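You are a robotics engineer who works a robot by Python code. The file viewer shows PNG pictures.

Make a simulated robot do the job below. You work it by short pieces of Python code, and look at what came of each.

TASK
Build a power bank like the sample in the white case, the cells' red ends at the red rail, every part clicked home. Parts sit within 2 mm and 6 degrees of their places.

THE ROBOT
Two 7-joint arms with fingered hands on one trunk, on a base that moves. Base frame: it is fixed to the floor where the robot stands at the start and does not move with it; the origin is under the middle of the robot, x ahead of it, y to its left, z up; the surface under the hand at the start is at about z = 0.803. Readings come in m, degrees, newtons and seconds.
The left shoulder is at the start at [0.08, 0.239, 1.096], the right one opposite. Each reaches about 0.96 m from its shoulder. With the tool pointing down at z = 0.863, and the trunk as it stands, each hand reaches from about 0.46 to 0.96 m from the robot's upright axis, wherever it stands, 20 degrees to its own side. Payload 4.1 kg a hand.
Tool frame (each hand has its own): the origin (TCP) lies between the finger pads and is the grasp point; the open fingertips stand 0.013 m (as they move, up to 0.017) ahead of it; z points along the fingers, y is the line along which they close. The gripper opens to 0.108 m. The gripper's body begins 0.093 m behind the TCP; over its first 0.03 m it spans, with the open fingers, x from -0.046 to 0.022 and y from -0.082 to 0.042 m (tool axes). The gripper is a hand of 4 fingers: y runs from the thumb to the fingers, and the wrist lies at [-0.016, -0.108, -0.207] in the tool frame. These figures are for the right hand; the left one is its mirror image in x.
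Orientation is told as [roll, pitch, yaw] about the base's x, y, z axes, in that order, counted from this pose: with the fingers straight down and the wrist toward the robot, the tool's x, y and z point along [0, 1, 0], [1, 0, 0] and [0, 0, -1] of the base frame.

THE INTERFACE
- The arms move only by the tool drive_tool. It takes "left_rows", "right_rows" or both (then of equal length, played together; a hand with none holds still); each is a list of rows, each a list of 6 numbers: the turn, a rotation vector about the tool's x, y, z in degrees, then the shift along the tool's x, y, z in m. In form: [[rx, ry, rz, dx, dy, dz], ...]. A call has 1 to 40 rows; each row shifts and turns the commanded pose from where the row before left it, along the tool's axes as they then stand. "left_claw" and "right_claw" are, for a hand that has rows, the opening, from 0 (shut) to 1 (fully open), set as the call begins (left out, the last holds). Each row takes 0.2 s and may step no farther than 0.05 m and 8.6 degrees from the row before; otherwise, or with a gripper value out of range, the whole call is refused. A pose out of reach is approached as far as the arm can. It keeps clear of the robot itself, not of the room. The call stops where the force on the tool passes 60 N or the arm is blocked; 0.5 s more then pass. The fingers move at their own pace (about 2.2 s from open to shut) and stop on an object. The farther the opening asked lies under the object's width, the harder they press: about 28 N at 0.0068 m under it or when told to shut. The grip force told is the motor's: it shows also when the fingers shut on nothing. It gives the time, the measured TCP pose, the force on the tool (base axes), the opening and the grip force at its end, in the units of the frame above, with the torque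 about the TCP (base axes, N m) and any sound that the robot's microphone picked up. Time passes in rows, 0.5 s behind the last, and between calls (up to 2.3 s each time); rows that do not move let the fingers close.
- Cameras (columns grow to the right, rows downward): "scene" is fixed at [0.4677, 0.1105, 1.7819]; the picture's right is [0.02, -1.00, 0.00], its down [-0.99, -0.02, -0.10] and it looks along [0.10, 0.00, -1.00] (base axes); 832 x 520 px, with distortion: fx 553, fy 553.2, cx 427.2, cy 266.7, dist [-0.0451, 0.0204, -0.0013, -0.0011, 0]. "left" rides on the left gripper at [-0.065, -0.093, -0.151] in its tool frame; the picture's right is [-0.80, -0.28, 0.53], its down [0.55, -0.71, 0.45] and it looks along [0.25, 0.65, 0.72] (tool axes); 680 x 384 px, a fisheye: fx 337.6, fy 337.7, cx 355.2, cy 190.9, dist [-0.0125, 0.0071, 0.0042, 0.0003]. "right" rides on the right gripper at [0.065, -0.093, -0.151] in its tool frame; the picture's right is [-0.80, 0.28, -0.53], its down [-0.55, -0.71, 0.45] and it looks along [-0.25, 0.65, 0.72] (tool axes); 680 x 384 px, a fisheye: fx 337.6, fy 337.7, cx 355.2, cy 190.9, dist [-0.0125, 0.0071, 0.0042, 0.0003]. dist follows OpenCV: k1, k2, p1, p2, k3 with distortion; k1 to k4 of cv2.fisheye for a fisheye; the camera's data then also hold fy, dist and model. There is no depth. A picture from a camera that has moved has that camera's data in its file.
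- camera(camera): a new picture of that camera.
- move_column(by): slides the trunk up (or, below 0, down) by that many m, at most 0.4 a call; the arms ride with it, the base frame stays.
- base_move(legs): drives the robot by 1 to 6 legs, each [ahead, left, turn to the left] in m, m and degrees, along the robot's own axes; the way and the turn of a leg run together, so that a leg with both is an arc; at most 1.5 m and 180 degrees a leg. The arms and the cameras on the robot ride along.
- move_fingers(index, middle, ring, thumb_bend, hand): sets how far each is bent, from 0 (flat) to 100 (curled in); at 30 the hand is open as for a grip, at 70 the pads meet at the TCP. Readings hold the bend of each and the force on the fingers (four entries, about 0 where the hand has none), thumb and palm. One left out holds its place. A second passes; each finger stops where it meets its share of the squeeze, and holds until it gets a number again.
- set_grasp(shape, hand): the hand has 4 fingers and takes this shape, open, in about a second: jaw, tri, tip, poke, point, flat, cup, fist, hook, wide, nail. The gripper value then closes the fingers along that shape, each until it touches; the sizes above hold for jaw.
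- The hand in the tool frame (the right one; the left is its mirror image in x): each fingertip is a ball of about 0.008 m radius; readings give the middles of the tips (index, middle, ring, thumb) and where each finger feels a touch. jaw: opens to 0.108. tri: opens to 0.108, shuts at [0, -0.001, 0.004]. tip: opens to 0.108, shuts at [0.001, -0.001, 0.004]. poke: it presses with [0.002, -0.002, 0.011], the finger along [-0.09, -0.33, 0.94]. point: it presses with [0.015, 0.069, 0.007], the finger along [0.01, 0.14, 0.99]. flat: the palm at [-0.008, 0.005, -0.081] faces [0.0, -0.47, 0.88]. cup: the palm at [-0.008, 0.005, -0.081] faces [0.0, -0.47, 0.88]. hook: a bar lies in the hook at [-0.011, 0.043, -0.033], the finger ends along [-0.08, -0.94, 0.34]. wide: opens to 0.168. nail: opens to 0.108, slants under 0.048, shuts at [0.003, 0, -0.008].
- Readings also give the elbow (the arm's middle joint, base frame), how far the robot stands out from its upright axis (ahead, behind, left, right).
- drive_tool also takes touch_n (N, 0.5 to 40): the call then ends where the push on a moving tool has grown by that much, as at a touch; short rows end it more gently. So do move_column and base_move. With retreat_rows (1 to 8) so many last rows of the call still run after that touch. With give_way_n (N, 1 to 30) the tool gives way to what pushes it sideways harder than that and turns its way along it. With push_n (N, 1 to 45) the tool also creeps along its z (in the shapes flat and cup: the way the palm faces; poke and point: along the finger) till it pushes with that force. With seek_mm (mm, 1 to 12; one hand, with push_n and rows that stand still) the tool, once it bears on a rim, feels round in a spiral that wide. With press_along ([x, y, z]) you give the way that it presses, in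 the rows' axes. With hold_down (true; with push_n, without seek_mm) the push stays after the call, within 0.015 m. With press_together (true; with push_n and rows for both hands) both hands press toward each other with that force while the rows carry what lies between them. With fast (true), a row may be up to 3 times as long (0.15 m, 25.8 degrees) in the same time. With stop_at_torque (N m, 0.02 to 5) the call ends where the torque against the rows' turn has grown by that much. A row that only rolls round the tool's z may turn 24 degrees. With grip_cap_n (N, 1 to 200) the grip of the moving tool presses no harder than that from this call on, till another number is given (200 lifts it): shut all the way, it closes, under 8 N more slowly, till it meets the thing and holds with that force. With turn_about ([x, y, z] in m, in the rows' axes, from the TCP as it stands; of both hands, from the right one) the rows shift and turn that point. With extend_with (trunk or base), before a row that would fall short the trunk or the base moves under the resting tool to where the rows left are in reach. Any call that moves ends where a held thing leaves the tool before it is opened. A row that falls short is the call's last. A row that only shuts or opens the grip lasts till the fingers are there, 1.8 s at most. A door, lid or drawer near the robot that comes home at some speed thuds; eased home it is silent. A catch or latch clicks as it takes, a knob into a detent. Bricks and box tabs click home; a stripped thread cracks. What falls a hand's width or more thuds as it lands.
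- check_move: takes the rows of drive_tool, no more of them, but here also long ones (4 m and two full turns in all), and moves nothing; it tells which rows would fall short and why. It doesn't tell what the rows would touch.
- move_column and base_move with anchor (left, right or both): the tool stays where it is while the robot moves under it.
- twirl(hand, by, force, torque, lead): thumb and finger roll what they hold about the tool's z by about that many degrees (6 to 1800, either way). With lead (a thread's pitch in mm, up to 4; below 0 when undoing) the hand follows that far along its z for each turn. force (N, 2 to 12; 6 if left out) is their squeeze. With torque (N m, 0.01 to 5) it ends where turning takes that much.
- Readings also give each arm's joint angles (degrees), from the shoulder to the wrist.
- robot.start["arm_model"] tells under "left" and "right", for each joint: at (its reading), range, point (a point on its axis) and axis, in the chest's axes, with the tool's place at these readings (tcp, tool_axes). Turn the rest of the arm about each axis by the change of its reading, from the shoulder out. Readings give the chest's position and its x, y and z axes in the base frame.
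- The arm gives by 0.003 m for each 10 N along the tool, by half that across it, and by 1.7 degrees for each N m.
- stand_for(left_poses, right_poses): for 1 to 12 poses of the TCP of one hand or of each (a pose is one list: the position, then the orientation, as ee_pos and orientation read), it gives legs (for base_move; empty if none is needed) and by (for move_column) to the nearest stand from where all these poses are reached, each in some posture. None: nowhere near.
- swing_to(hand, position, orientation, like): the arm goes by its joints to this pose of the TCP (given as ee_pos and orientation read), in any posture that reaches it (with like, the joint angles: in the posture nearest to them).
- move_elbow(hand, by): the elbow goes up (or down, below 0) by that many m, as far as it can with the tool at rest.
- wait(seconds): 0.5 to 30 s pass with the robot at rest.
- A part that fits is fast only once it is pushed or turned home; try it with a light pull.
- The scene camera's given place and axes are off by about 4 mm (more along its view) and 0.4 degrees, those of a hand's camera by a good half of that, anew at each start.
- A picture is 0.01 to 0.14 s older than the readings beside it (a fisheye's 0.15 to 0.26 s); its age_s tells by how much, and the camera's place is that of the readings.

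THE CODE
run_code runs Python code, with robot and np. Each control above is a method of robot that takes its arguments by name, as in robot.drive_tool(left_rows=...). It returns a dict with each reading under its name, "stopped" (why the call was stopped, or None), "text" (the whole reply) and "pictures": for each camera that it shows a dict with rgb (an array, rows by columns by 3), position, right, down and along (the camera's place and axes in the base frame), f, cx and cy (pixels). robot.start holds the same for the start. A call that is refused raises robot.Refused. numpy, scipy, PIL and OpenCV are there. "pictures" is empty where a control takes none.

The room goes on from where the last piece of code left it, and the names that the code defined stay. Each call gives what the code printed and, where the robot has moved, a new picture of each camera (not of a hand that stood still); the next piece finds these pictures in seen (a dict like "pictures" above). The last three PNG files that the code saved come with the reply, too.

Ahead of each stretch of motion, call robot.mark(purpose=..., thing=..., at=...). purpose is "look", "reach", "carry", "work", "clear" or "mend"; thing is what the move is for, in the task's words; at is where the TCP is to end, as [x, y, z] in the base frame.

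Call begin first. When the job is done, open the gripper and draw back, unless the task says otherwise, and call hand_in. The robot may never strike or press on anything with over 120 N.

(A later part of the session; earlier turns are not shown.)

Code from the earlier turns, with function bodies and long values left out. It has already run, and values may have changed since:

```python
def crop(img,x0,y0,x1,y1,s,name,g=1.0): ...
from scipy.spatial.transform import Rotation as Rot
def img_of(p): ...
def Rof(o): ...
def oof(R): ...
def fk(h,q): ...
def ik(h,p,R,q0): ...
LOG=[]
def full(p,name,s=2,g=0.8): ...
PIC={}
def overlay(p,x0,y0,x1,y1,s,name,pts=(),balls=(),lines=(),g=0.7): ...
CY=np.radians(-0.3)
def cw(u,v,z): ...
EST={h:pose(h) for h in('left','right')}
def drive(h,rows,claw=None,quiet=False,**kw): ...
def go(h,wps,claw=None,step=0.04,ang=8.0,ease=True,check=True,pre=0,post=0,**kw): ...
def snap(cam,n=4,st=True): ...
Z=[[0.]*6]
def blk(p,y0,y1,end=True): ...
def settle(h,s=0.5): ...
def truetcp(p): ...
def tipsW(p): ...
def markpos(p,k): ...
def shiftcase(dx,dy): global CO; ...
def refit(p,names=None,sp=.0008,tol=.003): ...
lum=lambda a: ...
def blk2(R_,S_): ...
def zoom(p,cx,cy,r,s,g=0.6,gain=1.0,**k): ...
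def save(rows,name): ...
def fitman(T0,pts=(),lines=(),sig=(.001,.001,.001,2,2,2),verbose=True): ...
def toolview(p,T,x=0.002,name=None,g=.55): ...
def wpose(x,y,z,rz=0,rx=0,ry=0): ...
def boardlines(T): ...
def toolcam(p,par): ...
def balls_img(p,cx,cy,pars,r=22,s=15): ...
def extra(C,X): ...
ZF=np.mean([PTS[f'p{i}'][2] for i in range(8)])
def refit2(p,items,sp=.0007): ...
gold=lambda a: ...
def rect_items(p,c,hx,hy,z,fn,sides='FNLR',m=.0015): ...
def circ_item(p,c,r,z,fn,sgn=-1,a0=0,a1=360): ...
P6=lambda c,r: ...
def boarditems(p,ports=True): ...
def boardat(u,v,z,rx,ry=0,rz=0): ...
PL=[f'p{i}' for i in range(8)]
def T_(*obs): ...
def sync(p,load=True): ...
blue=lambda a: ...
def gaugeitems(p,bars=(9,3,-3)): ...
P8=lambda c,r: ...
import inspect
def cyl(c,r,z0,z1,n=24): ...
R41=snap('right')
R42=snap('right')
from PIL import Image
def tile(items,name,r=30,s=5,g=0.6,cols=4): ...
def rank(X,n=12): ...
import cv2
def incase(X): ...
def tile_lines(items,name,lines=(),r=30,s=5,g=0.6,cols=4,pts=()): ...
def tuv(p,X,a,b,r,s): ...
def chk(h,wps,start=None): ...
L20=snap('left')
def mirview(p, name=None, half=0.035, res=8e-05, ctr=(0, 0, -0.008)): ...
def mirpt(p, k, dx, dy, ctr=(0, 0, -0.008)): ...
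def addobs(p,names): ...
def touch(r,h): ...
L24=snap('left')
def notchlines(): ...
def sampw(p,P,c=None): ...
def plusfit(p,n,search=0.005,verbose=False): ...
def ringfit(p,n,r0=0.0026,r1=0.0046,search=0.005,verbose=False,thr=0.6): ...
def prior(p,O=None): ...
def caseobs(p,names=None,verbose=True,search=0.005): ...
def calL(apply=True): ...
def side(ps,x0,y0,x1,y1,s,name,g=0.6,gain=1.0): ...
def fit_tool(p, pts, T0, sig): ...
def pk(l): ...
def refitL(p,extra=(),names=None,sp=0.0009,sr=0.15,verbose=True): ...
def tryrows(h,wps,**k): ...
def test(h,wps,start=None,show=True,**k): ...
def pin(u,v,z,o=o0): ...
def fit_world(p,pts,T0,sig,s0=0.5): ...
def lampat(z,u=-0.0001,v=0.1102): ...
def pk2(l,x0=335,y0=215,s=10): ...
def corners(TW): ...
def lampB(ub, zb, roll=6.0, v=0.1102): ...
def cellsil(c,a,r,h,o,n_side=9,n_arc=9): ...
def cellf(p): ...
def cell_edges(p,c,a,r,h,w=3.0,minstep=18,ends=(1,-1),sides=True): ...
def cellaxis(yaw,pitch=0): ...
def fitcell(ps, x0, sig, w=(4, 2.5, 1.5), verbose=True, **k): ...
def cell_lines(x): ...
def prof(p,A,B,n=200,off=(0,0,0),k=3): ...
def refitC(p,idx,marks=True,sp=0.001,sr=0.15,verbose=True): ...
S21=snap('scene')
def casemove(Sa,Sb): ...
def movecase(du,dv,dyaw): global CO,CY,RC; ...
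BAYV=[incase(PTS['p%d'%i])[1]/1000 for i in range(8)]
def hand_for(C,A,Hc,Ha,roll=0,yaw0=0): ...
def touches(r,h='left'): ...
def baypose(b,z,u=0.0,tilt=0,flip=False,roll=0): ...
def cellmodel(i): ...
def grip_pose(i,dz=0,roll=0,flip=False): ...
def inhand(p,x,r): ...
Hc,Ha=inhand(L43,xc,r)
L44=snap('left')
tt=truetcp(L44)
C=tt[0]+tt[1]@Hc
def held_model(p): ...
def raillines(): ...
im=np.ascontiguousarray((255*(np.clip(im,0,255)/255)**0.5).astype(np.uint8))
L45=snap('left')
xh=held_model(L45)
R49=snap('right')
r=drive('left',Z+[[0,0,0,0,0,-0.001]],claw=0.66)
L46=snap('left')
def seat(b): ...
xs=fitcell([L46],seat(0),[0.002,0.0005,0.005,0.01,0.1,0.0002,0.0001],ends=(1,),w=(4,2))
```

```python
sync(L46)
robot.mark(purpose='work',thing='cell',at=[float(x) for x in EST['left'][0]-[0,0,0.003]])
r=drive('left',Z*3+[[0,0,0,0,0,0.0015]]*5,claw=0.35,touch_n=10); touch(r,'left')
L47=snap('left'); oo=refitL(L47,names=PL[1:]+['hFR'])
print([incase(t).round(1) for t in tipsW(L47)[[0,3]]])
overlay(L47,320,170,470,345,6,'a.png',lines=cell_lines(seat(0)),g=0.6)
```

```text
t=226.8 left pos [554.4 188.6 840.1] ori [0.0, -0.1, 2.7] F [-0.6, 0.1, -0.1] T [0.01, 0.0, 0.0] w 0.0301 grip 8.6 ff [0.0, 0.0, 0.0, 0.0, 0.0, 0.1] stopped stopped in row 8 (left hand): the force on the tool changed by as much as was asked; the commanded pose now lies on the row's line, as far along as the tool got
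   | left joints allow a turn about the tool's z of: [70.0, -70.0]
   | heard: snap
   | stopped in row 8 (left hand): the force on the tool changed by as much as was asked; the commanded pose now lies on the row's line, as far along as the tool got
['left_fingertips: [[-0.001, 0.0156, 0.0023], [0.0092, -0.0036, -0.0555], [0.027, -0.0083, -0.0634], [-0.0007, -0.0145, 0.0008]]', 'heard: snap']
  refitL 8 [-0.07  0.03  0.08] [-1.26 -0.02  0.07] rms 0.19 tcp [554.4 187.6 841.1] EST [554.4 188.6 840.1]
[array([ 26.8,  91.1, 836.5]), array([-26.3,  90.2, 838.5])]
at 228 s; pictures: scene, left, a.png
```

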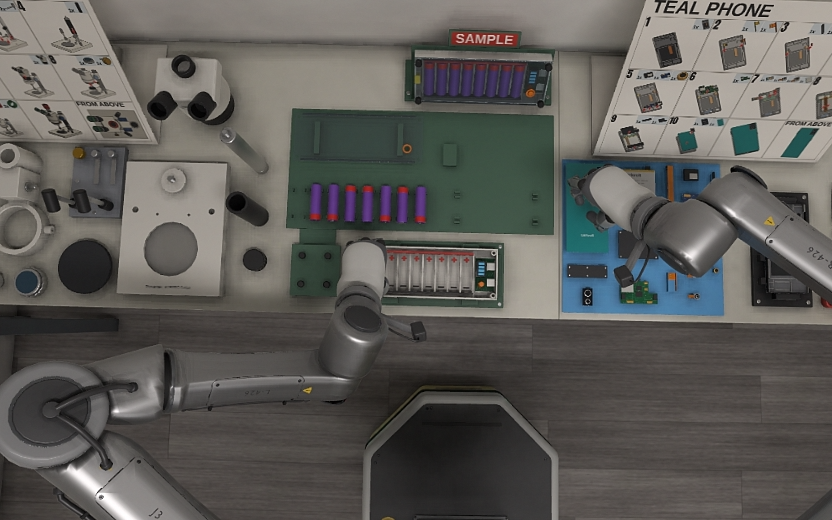

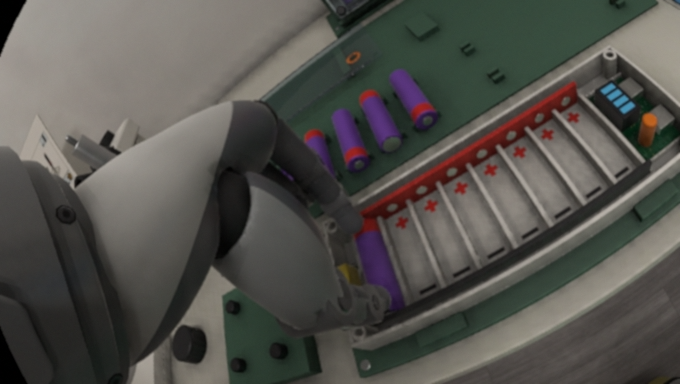

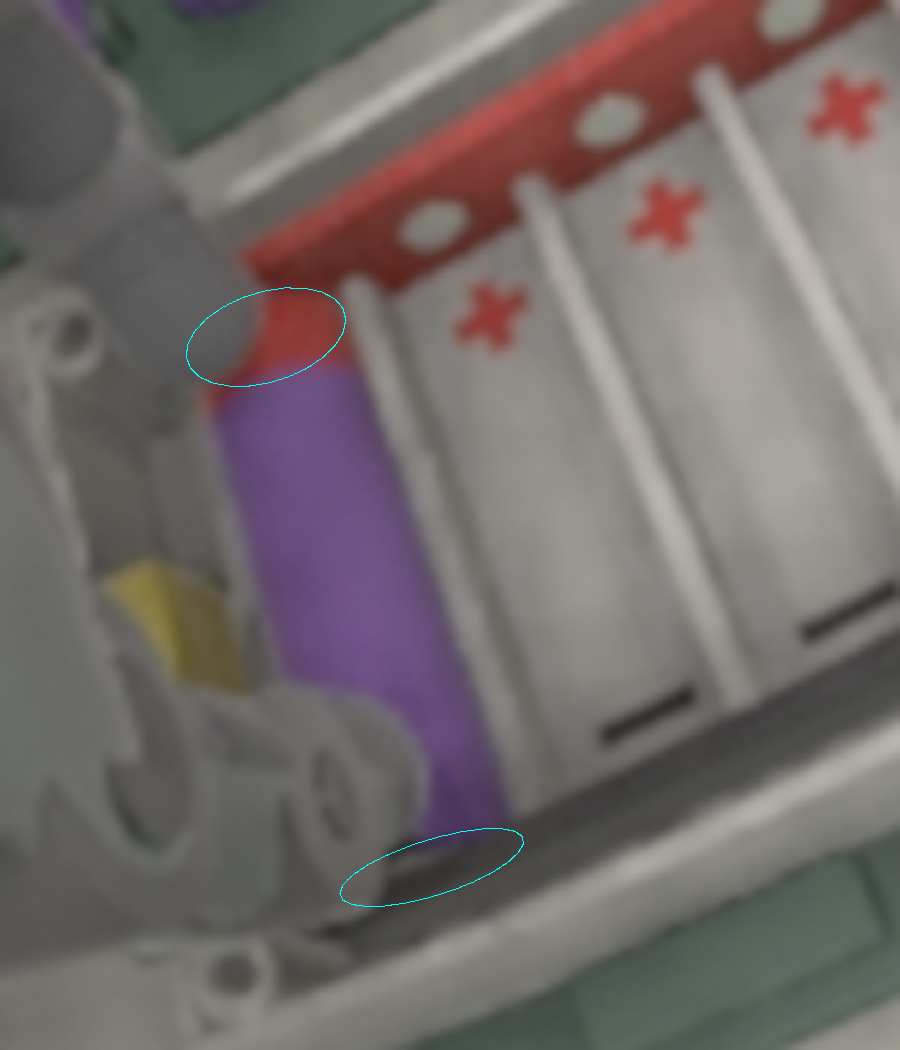

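```python
HC0=np.array([0.002,-0.0005,0.0079]); HA0=np.array([-0.052,0.9983,0.024])
def approach_wps(i,flip,roll=0,mid=None):
    p0,Rr=EST['left']; o0=tuple(oof(Rr)); g=grip_pose(i,0.016,roll,flip); g2=grip_pose(i,0.032,roll,flip)
    w=[(p0+[0,0,0.014],o0),(p0+(g[0]-p0)*[0.15,0.15,0]+[0,0,0.028],o0)]
    return w+(mid or [])+[((g2[0]+(p0-g[0])*[0.08,0.08,0]),g2[1]),g]
sync(L47)
Hc,Ha=HC0.copy(),HA0.copy()
w1=approach_wps(1,False); test('left',w1,step=0.035)
g=grip_pose(1); hv=baypose(1,0.8405,flip=True); print(g,hv)
def chk2(h,wps):
    p,R=EST[h]; rows=[]
    for pos,o in wps:
        R2=Rof(o); pos=np.array(pos,float); rv=Rot.from_matrix(R.T@R2).as_rotvec()
        rows.append([float(x) for x in list(np.degrees(rv))+list(R.T@(pos-p))]); p,R=pos,R2
    print(robot.check_move(**{h+'_rows':rows})['text'].split('\n')[0])
up=lambda w,dz:(w[0]+[0,0,dz],w[1])
flipout=[up(g,0.04),((0.63,0.255,0.87),(0,0,-60)),((0.585,0.2,0.87),(0,0,-120)),up(hv,0.015),baypose(1,0.833,flip=True)]
g2=grip_pose(2,flip=True); hv2=baypose(2,0.8405)
chk2('left',w1+[g]+flipout+[up(hv,0.02),up(g2,0.04),g2,up(g2,0.04),((0.63,0.23,0.87),(0,0,-120)),((0.585,0.18,0.87),(0,0,-60)),up(hv2,0.015),baypose(2,0.833)])
```

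```text
8 every row is in reach
(array([0.6746, 0.302 , 0.8212]), (0, np.float64(-1.377175095544939), np.float64(2.3808996028963922))) (array([0.5527, 0.1694, 0.8484]), (0, np.float64(-1.3771750986714462), np.float64(-177.83194345817677)))
every row is in reach
at 228 s; pictures: scene
```

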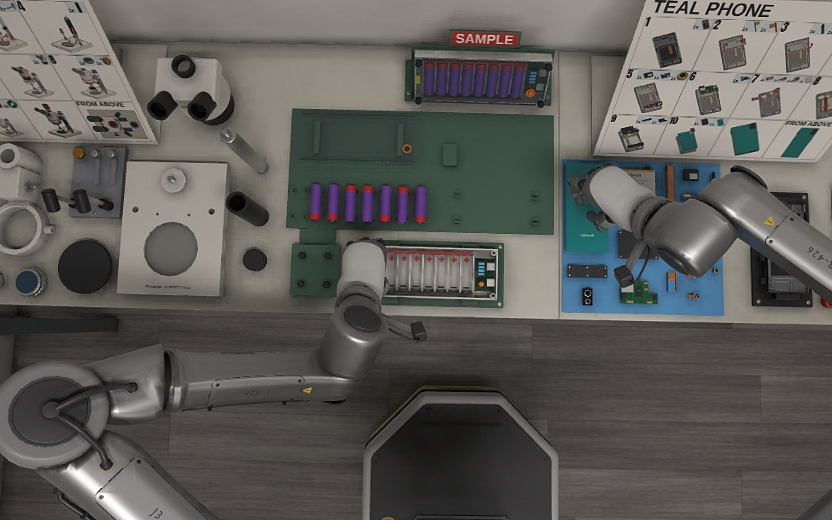

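```python
left_on_mat=[1,2,3,4,5,6,7]
def to_hover(i,flip=False,mid=None,step=0.035):
    robot.mark(purpose='reach',thing='cell',at=[float(x) for x in grip_pose(i,0,0,flip)[0]])
    r=go('left',approach_wps(i,flip,0,mid),claw=0.68,step=step,grip_cap_n=10)
    p=snap('left'); refitC(p,left_on_mat); tw=tipsW(p)
    x=cellmodel(i); print('tips rel cell',((tw[[0,3]]-x[:3])*1000).round(1).tolist())
    overlay(p,310,140,500,384,3,'a.png',lines=cell_lines(x),balls=[(tw[0],0.008),(tw[3],0.008)],g=0.6)
    return p
L48=to_hover(1)
S23=snap('scene'); crop(img_of(S23),345,225,515,320,6,'b.png',g=0.8); casemove(S21,S23)
```

```text
t=229.7 left pos [674.  306.1 836.9] ori [-0.1, -1.6, 2.4] F [-0.5, -0.2, -0.5] T [0.06, 0.02, -0.02] w 0.0759 grip 0.1 ff [0.1, 0.0, 0.0, 0.0, 0.1, 0.1] stopped None
   | left joints allow a turn about the tool's z of: [40.0, -150.0]
  refitC [24, 27, 27, 25, 19, 19, 19] 1 [0.1  0.08 0.19] [-0.55 -1.62  0.71] rms 0.36 tcp [674.5 303.1 837.5] EST [674.6 302.  837.2]
tips rel cell [[44.6, 0.7, 20.7], [-44.0, 2.6, 19.6]]
du,dv mm [0.05 0.22] yaw 0.043
at 231 s; pictures: scene, left, a.png, b.png
```

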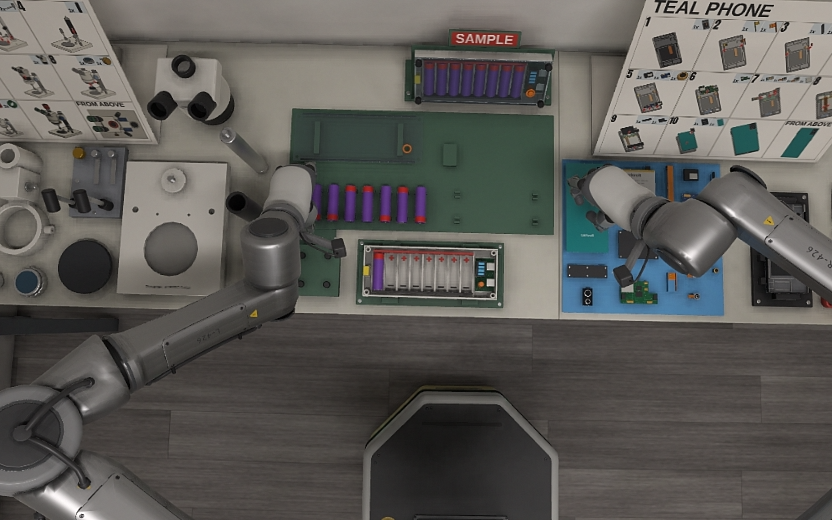

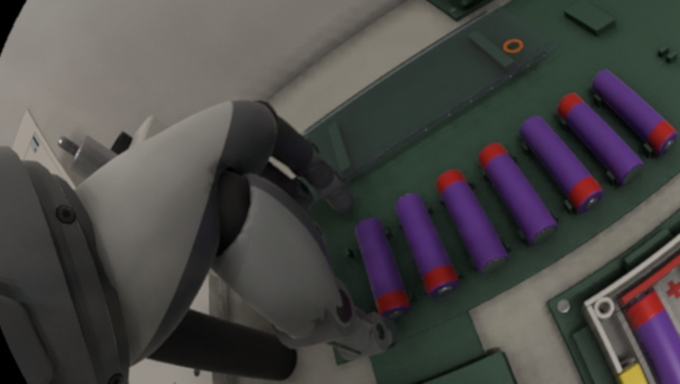

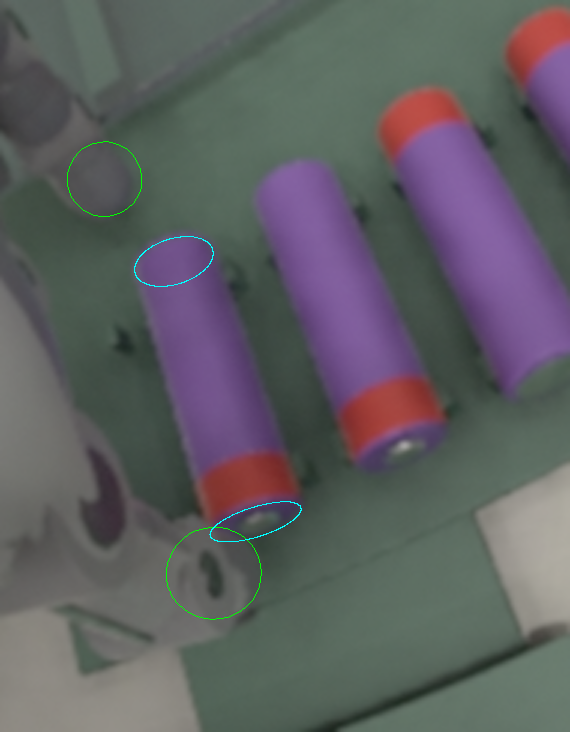

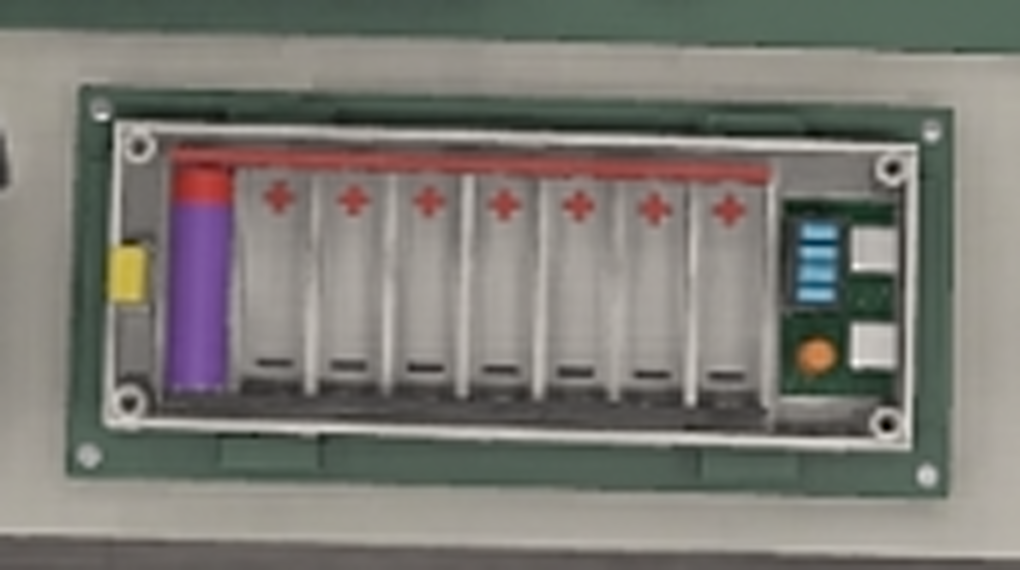

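```python
def softsync(p,k=0.75):
    e=EST['left'][0].copy(); sync(p); t=EST['left']; EST['left']=(e+k*(t[0]-e),t[1])
def pick(i,ph,flip=False):
    global Hc,Ha
    softsync(ph)
    r=go('left',[grip_pose(i,0,0,flip)],step=0.007,touch_n=5)
    if r['stopped']: raise RuntimeError('touch on descent')
    r=drive('left',Z,claw=0.0,grip_cap_n=10); touch(r,'left')
    p=snap('left'); refitC(p,[k for k in left_on_mat if k!=i] or [i]); tw=tipsW(p)
    xc=fitcell([p],cellmodel(i),[0.002,0.0007,0.0002,0.02,0.002,0.0002,0.0001],ends=(-1,) if flip else (1,),w=(4,2))
    print('tips rel cell',((tw[[0,3]]-xc[:3])*1000).round(1).tolist())
    Hc,Ha=inhand(p,xc,r)
    overlay(p,310,140,500,384,3,'a.png',lines=cell_lines(xc),balls=[(tw[0],0.008),(tw[3],0.008)],g=0.6)
    return p
L49=pick(1,L48)
```

```text
t=232.0 left pos [673.3 302.6 819.8] ori [-0.1, -1.6, 2.4] F [0.7, 0.4, 0.5] T [0.0, 0.02, -0.01] w 0.0759 grip 0.0 ff [0.1, 0.0, 0.1, 0.0, 0.0, 0.0] stopped None
   | left joints allow a turn about the tool's z of: [40.0, -150.0]
t=233.5 left pos [673.4 302.8 820.1] ori [-0.1, -1.6, 2.4] F [-0.3, 0.6, 0.0] T [0.03, 0.04, -0.03] w 0.062 grip 10.1 ff [8.7, 0.0, 0.0, 0.0, 8.2, 0.1] stopped None
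   | left joints allow a turn about the tool's z of: [40.0, -150.0]
['left_fingertips: [[0.0002, 0.0346, 0.0032], [0.009, -0.0041, -0.0572], [0.0268, -0.0071, -0.0651], [0.0038, -0.04, 0.0032]]', 'left_touch: [[0.0002, 0.0299, 0.0041], -, -, [0.0027, -0.0343, 0.0039]]']
  refitC [27, 27, 26, 19, 19, 19] 1 [0.07 0.04 0.15] [-0.27  0.44  1.08] rms 0.36 tcp [674.4 302.  821.7] EST [674.6 302.  821.2]
[672.7 303.7 813.3] yaw [-0.54 -0.  ] D,L [18.04 62.99] n [22] rms px 0.39
tips rel cell [[36.3, 0.0, 6.1], [-38.3, 0.4, 4.2]]
Hc [ 1.7 -1.8  8.4] mid y -2.45 Ha [-0.053  0.998  0.025]
at 234 s; pictures: scene, left, a.png
```

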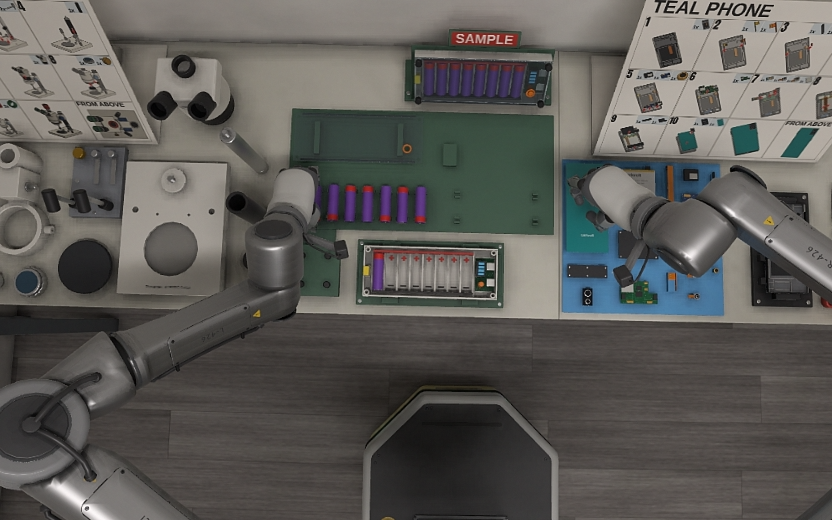

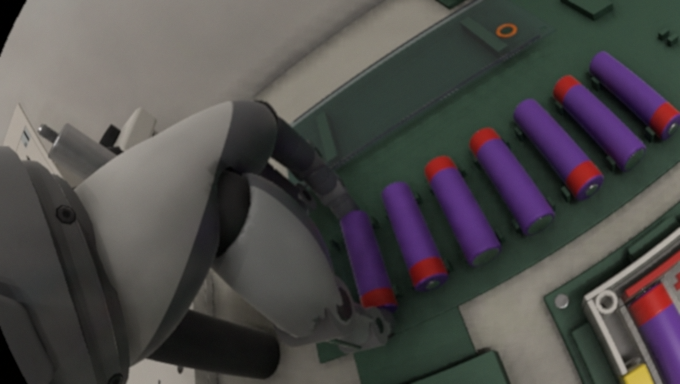

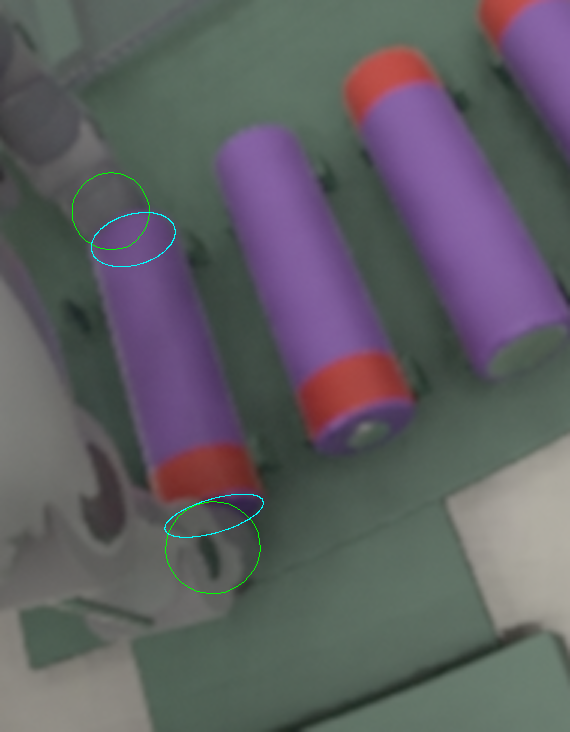

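```python
softsync(L49); left_on_mat.remove(1)
p0=EST['left'][0].copy(); o0=tuple(oof(EST['left'][1]))
hv=baypose(1,0.8408,flip=True); print(hv)
robot.mark(purpose='carry',thing='cell',at=[float(x) for x in baypose(1,0.834,flip=True)[0]])
wps=[(p0+[0,0,0.016],o0),(p0+[-0.008,-0.008,0.042],(0,-1.5,-4)),((0.632,0.256,0.872),(0,-1.5,-60)),((0.59,0.205,0.872),(0,-1.5,-120)),(hv[0]+[0.002,0.002,0.015],(0,hv[1][1],hv[1][2]+3)),hv]
r=go('left',wps,step=0.03,ang=8.3)
touch(r,'left'); print([l for l in r['text'].split('\n') if 'left_joint' in l or 'left_elbow' in l])
L50=snap('left'); PIC[id(L50)]=prior(L50); caseobs(L50)
full(L50,'a.png',s=2)
```

```text
(array([0.5511, 0.1691, 0.8492]), (0, np.float64(-1.4575832505782251), np.float64(-177.7505140520353)))
t=240.2 left pos [548.9 172.3 846.6] ori [0.2, -1.5, -178.0] F [0.0, -0.7, 0.4] T [0.01, 0.05, 0.02] w 0.0603 grip 9.8 ff [8.8, 0.1, 0.0, 0.1, 8.7, 0.0] stopped None
   | left joints allow a turn about the tool's z of: [80.0, -100.0]
['left_fingertips: [[-0.0012, 0.0357, 0.004], [0.0093, -0.0022, -0.0628], [0.0274, -0.0045, -0.0707], [0.0038, -0.04, 0.0032]]', 'left_touch: [[-0.0002, 0.0296, 0.0033], -, -, [0.0039, -0.0337, 0.0046]]']
['left_joint angles: [88.1, 48.8, -85.4, 94.4, 130.7, -95.9, -117.7]', 'left_elbow: [0.4318, 0.4029, 1.1539]']
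p0 no 0.57379156
p1 no 0.7240157
p2 no 0.66040933
p3 no 0.5617892
p4 no 0.6636989
p5 no 0.68010813
p6 no 0.6825429
p7 no 0.6293577
hFL -0.82 -0.03 0.96; hNL -1.1 0.26 0.96; hNR no 0.7800084
at 241 s; pictures: scene, left, a.png
```

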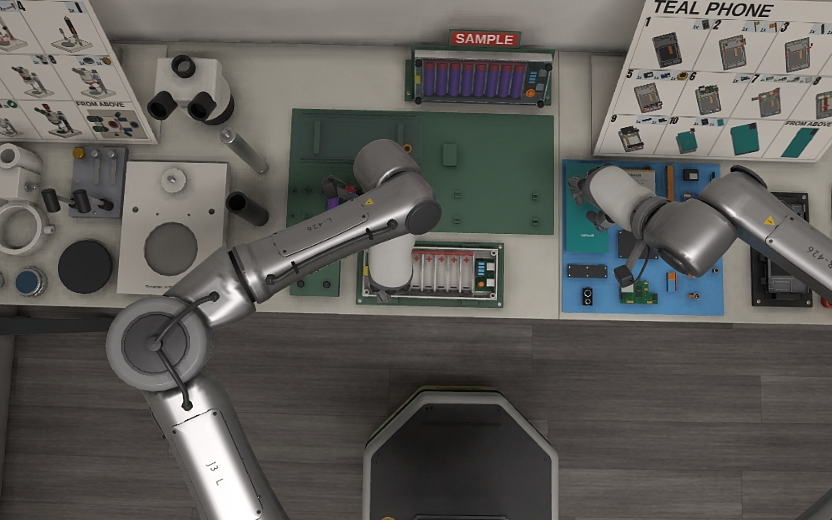

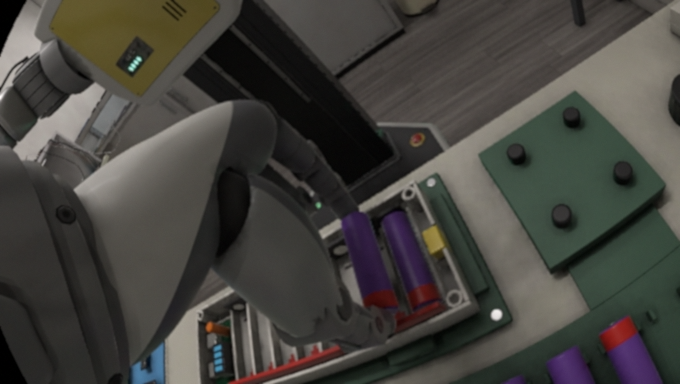

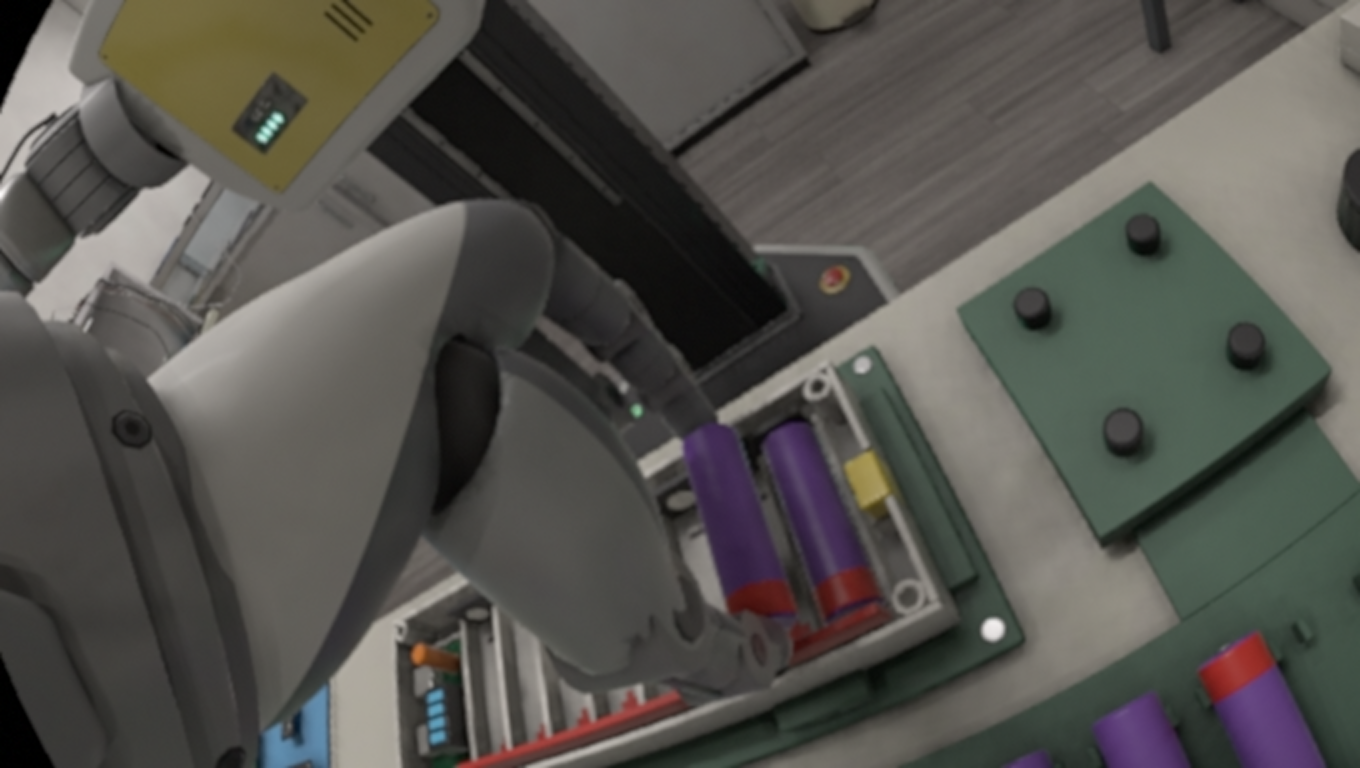

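```python
def heldfit(p,r=None):
    """update Hc,Ha of the held cell from fingertips and silhouette"""
    global Hc,Ha
    x0=held_model(p); fl=abs(oof(truetcp(p)[1])[2])>90
    tp=np.array(p['tips']); ym=(tp[0,1]+tp[3,1])/2
    t=touches(r) if r is not None else None
    print('tips mid y',round(ym*1000,2),'touch mid',round((t[0][1]+t[3][1])*500,2) if t else None,'Hc',(Hc*1000).round(2))
    return x0
oo=refitL(L50,names=['hFL','hNL','hNR'])
xh=heldfit(L50,r); print('cell',incase(xh[:3]).round(1),np.degrees(xh[3:5]).round(2))
overlay(L50,320,170,490,345,6,'a.png',lines=cell_lines(xh)+raillines()+cell_lines(seat(0)),g=0.6)
side([L49,L50],330,195,420,330,6,'b.png')
R50=snap('right'); crop(img_of(R50),30,0,170,60,9,'c.png',g=0.7)
```

```text
refitL 2 [-0.01 -0.    0.06] [ 0.69 -0.2  -0.51] rms 0.39 tcp [549.6 172.5 847.8] EST [551.1 169.1 849.2]
tips mid y -2.15 touch mid -2.05 Hc [ 1.75 -2.15  8.37]
cell [ -1.6  72.4 839.4] [-1.02  0.07]
at 241 s; pictures: scene, a.png, b.png, c.png
```

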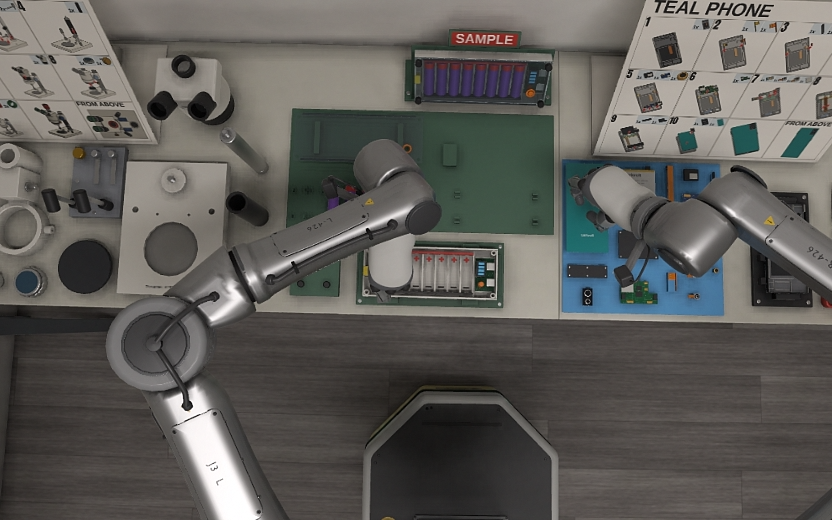

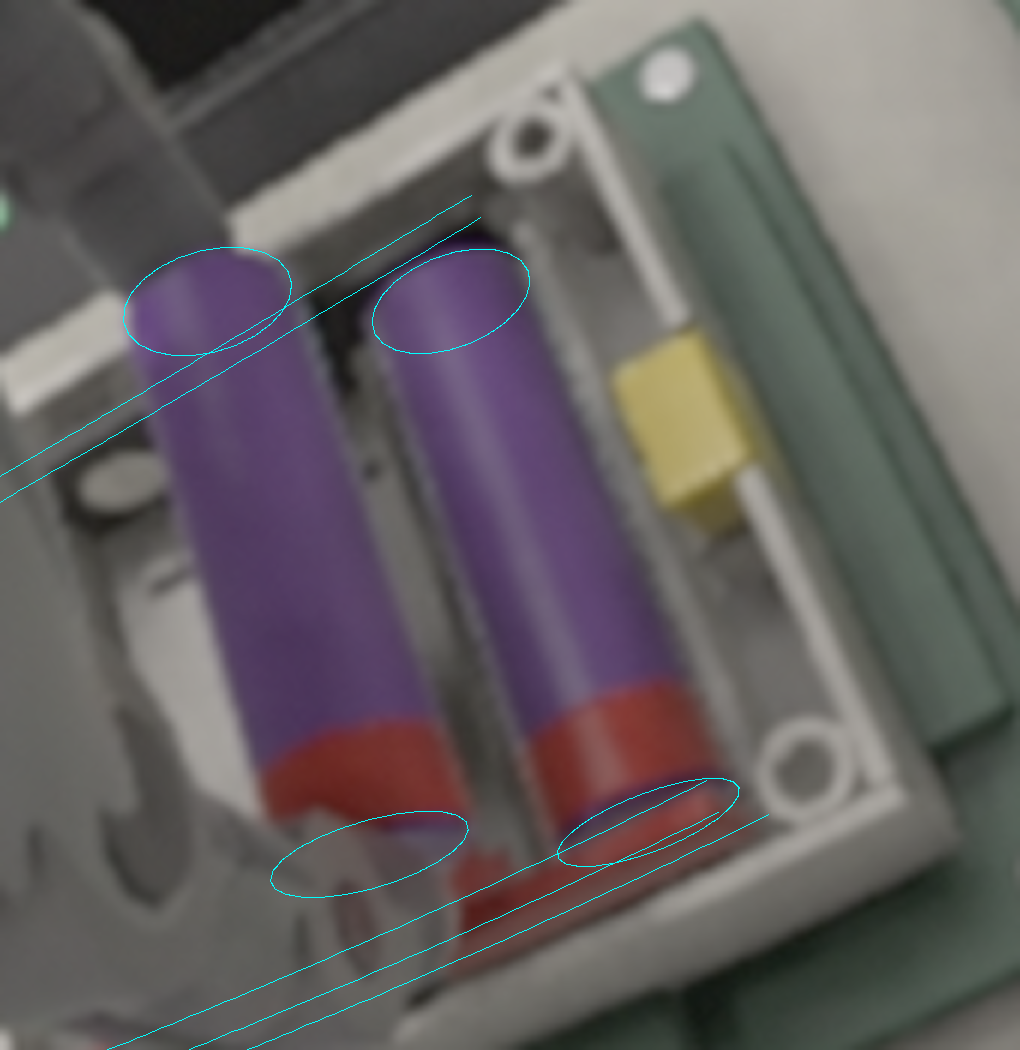

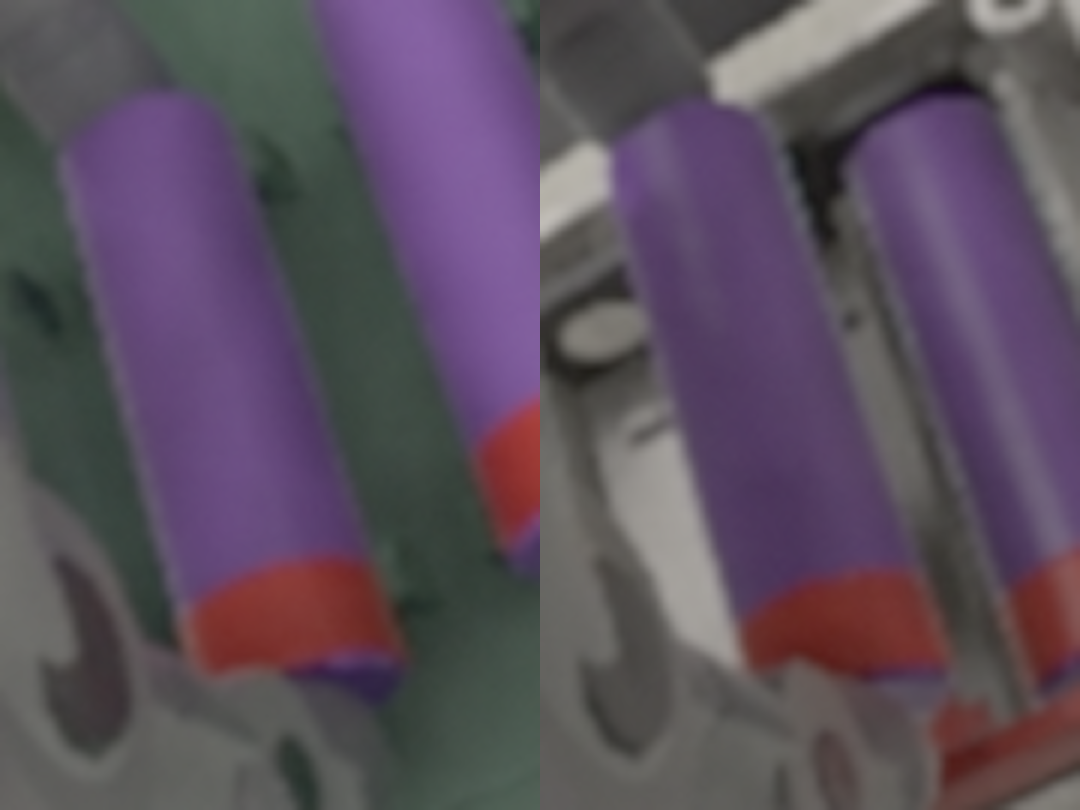

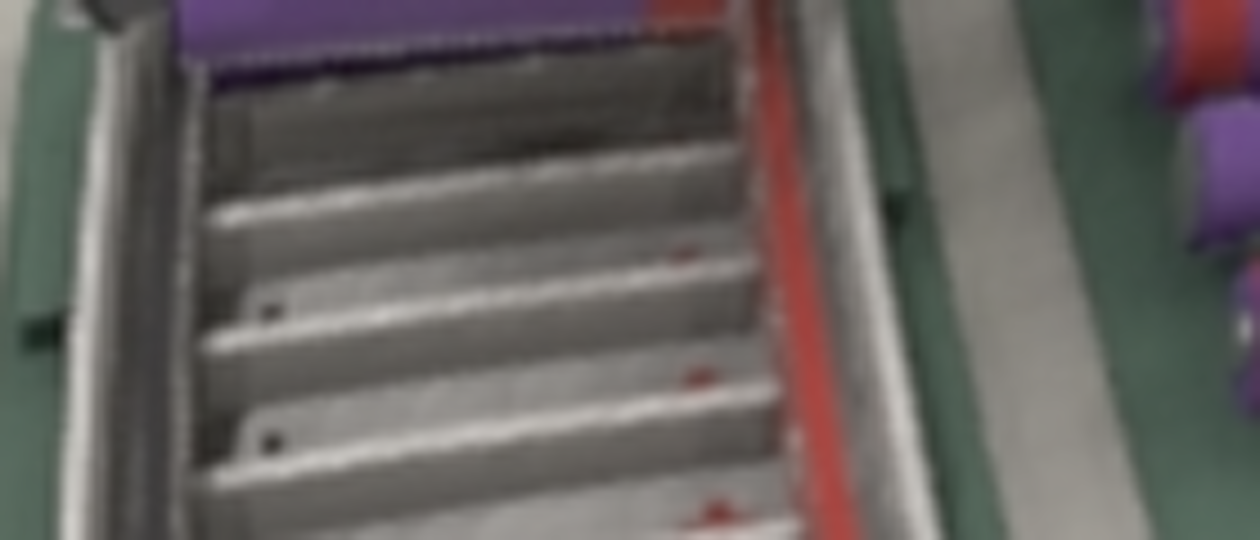

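```python
def lower(b,p,r,flip=False,names=None,k=0.85):
    global Hc
    tp=np.array(p['tips']); t=touches(r); Hc[1]=((tp[0,1]+tp[3,1])/2+(t[0][1]+t[3][1])/2)/2
    z0=held_model(p)[2]; softsync(p,k)
    r=go('left',[baypose(b,min(z0,0.8395)-0.0004,0.0,flip=flip),baypose(b,0.829,0.0,flip=flip)],step=0.002,ease=False,touch_n=3)
    touch(r,'left')
    q=snap('left'); refitL(q,names=names)
    xh=held_model(q); print('cell',incase(xh[:3]).round(1),'bay',round(BAYV[b]*1000,1),[incase(t).round(1) for t in tipsW(q)[[0,3]]])
    overlay(q,320,170,490,345,4,'a.png',lines=cell_lines(xh)+raillines(),g=0.6)
    R=snap('right'); crop(img_of(R),30,0,170,110,6,'b.png',g=0.7)
    return q,r
Hc[2]+=0.0006
L51,r=lower(1,L50,r,True,['hFL','hNL'])
```

```text
t=243.2 left pos [550.5 168.2 842. ] ori [-0.3, -1.4, -177.6] F [-0.6, -0.2, 0.5] T [0.01, -0.05, -0.01] w 0.0603 grip 10.0 ff [8.8, 0.1, 0.0, 0.0, 9.1, 0.0] stopped stopped in row 7 (left hand): the force on the tool changed by as much as was asked; the commanded pose now lies on the row's line, as far along as the tool got
   | left joints allow a turn about the tool's z of: [80.0, -100.0]
   | stopped in row 7 (left hand): the force on the tool changed by as much as was asked; the commanded pose now lies on the row's line, as far along as the tool got
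['left_fingertips: [[-0.0012, 0.0357, 0.004], [0.0093, -0.0022, -0.0628], [0.0274, -0.0045, -0.0707], [0.0038, -0.04, 0.0032]]', 'left_touch: [[0.0002, 0.0302, 0.004], -, -, [0.004, -0.0355, 0.0053]]']
  refitL 2 [-0.    0.02  0.07] [ 0.03 -1.23  0.36] rms 0.38 tcp [550.9 168.3 843.1] EST [550.5 168.2 842. ]
cell [ -0.2  68.3 834.1] bay 69.1 [array([-38. ,  69.1, 839.9]), array([ 37.8,  68.5, 838.9])]
at 244 s; pictures: scene, left, a.png, b.png
```

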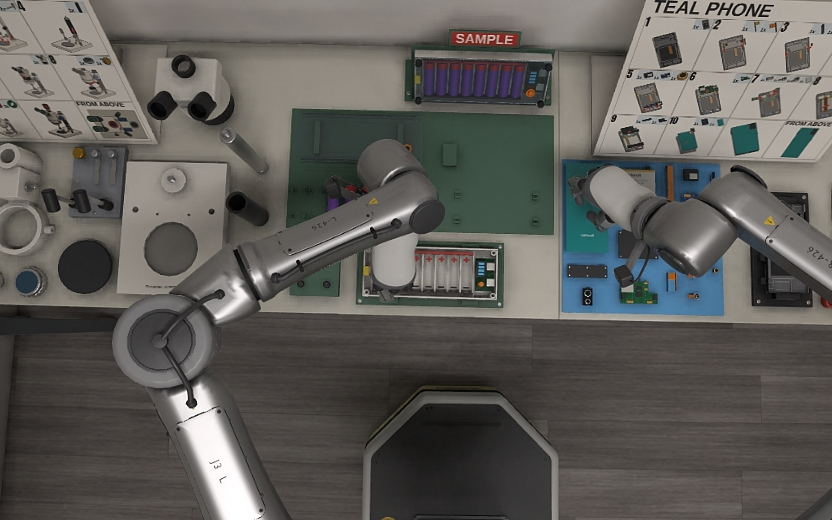

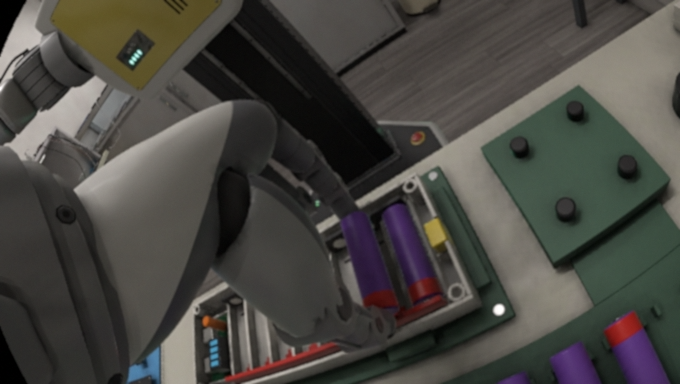

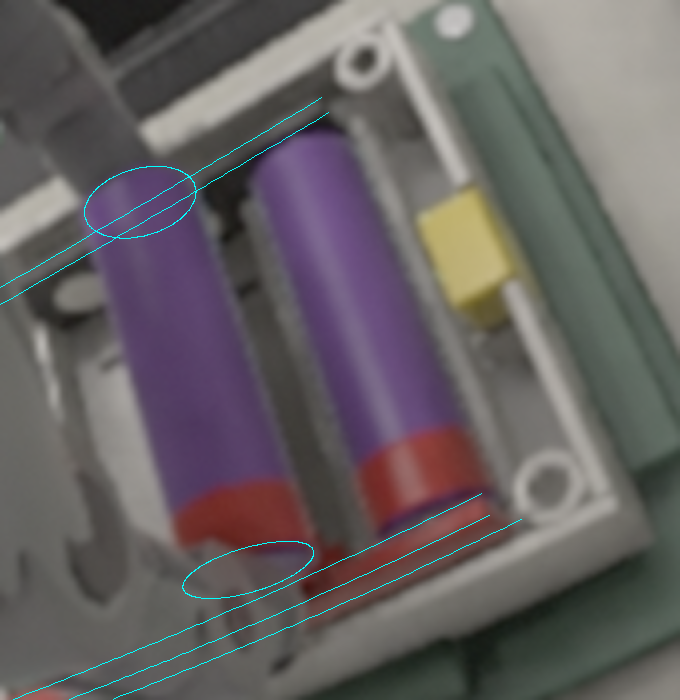

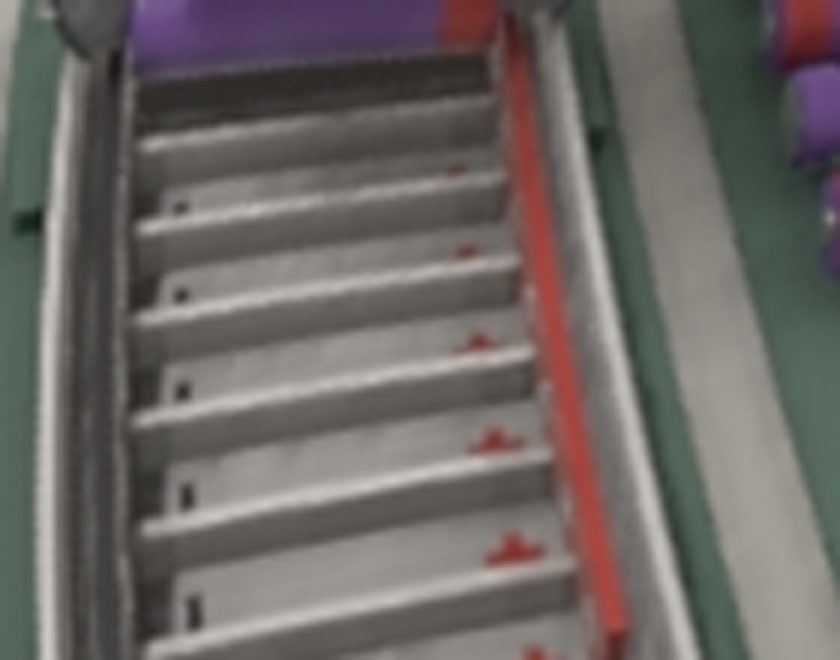

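```python
def release(b,names=None):
    r=drive('left',Z+[[0,0,0,0,0,-0.001]],claw=0.66)
    q=snap('left'); refitL(q,names=names)
    x=seat(b); x[0]-=0.0006
    overlay(q,320,170,490,345,4,'a.png',lines=cell_lines(x),g=0.6)
    return q
def press(b,q,names=None,f=9):
    sync(q)
    robot.mark(purpose='work',thing='cell',at=[float(x) for x in EST['left'][0]-[0,0,0.003]])
    r=drive('left',Z*3+[[0,0,0,0,0,0.0015]]*6,claw=0.35,touch_n=f); touch(r,'left')
    q=snap('left'); refitL(q,names=names); print([incase(t).round(1) for t in tipsW(q)[[0,3]]])
    x=seat(b); x[0]-=0.0006
    overlay(q,320,170,490,345,4,'b.png',lines=cell_lines(x),g=0.6)
    return q,('heard: snap' in r['text'])
L52=release(1,['hFL','hNL'])
```

```text
t=245.6 left pos [551.5 169.4 842.4] ori [-0.3, -1.4, -177.5] F [-0.5, -0.3, 0.1] T [-0.01, -0.02, -0.01] w 0.0731 grip 0.0 ff [0.0, 0.0, 0.1, 0.1, 0.1, 0.0] stopped None
   | left joints allow a turn about the tool's z of: [80.0, -100.0]
  refitL 2 [-0.01 -0.   -0.04] [ 1.6   0.59 -0.65] rms 0.21 tcp [551.  169.  843.5] EST [550.5 168.2 843. ]
at 246 s; pictures: scene, left, a.png
```

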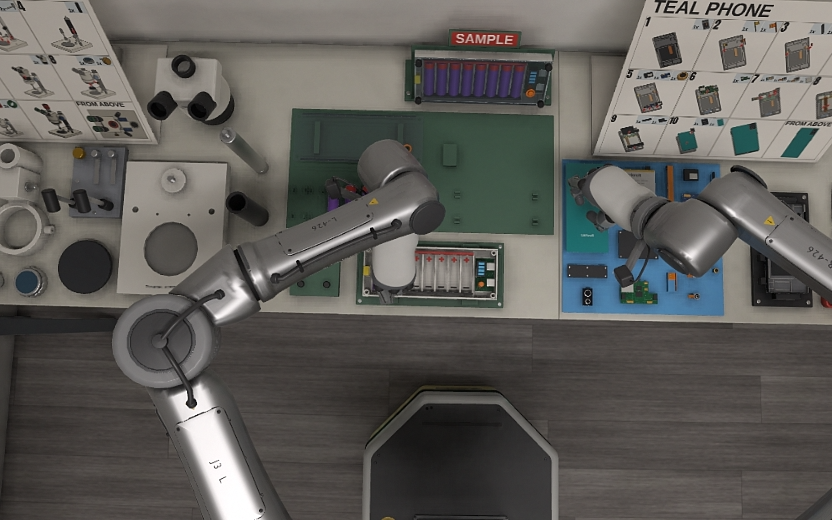

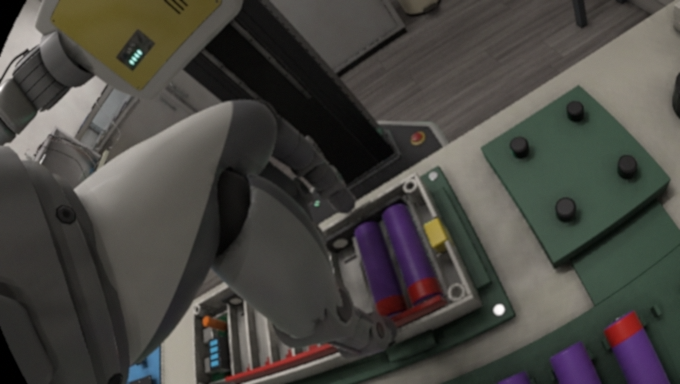

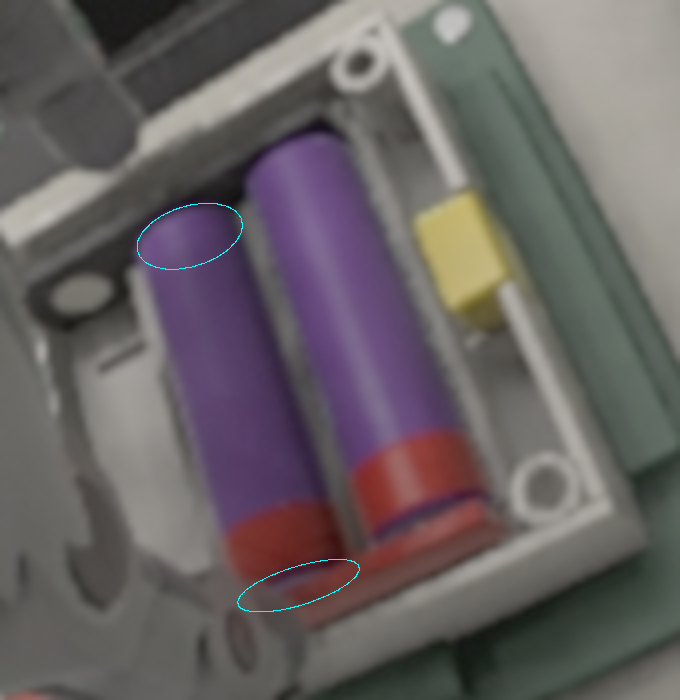

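```python
L53,ok=press(1,L52,['hFL','hNL']); print('snap',ok)
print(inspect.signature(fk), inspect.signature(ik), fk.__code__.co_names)
print([l for l in LOG[-1].split('\n') if 'left_joint' in l or 'left_elbow' in l or 'chest' in l])
```

```text
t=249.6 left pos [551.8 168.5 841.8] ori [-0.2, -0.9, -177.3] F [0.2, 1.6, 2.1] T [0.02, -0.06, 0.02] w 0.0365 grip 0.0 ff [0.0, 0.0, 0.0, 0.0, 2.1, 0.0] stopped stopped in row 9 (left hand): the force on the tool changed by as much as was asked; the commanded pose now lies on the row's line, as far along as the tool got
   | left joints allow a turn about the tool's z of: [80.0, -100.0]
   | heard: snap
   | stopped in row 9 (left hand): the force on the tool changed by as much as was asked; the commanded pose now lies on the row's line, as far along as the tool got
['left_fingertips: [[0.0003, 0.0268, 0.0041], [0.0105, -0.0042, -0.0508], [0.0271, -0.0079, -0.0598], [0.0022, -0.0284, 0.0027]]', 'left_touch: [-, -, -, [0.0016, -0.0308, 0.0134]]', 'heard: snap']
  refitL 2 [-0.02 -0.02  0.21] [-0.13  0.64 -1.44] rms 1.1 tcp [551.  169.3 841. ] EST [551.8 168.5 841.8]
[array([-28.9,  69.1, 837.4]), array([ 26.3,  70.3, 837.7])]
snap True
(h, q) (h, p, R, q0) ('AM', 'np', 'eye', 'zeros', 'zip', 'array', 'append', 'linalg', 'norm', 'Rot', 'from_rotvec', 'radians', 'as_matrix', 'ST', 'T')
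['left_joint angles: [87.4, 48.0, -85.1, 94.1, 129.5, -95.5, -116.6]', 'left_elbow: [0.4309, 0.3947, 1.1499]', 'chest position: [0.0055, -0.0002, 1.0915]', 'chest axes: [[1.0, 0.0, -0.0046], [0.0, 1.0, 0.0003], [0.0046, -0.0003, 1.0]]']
at 250 s; pictures: scene, left, b.png
```

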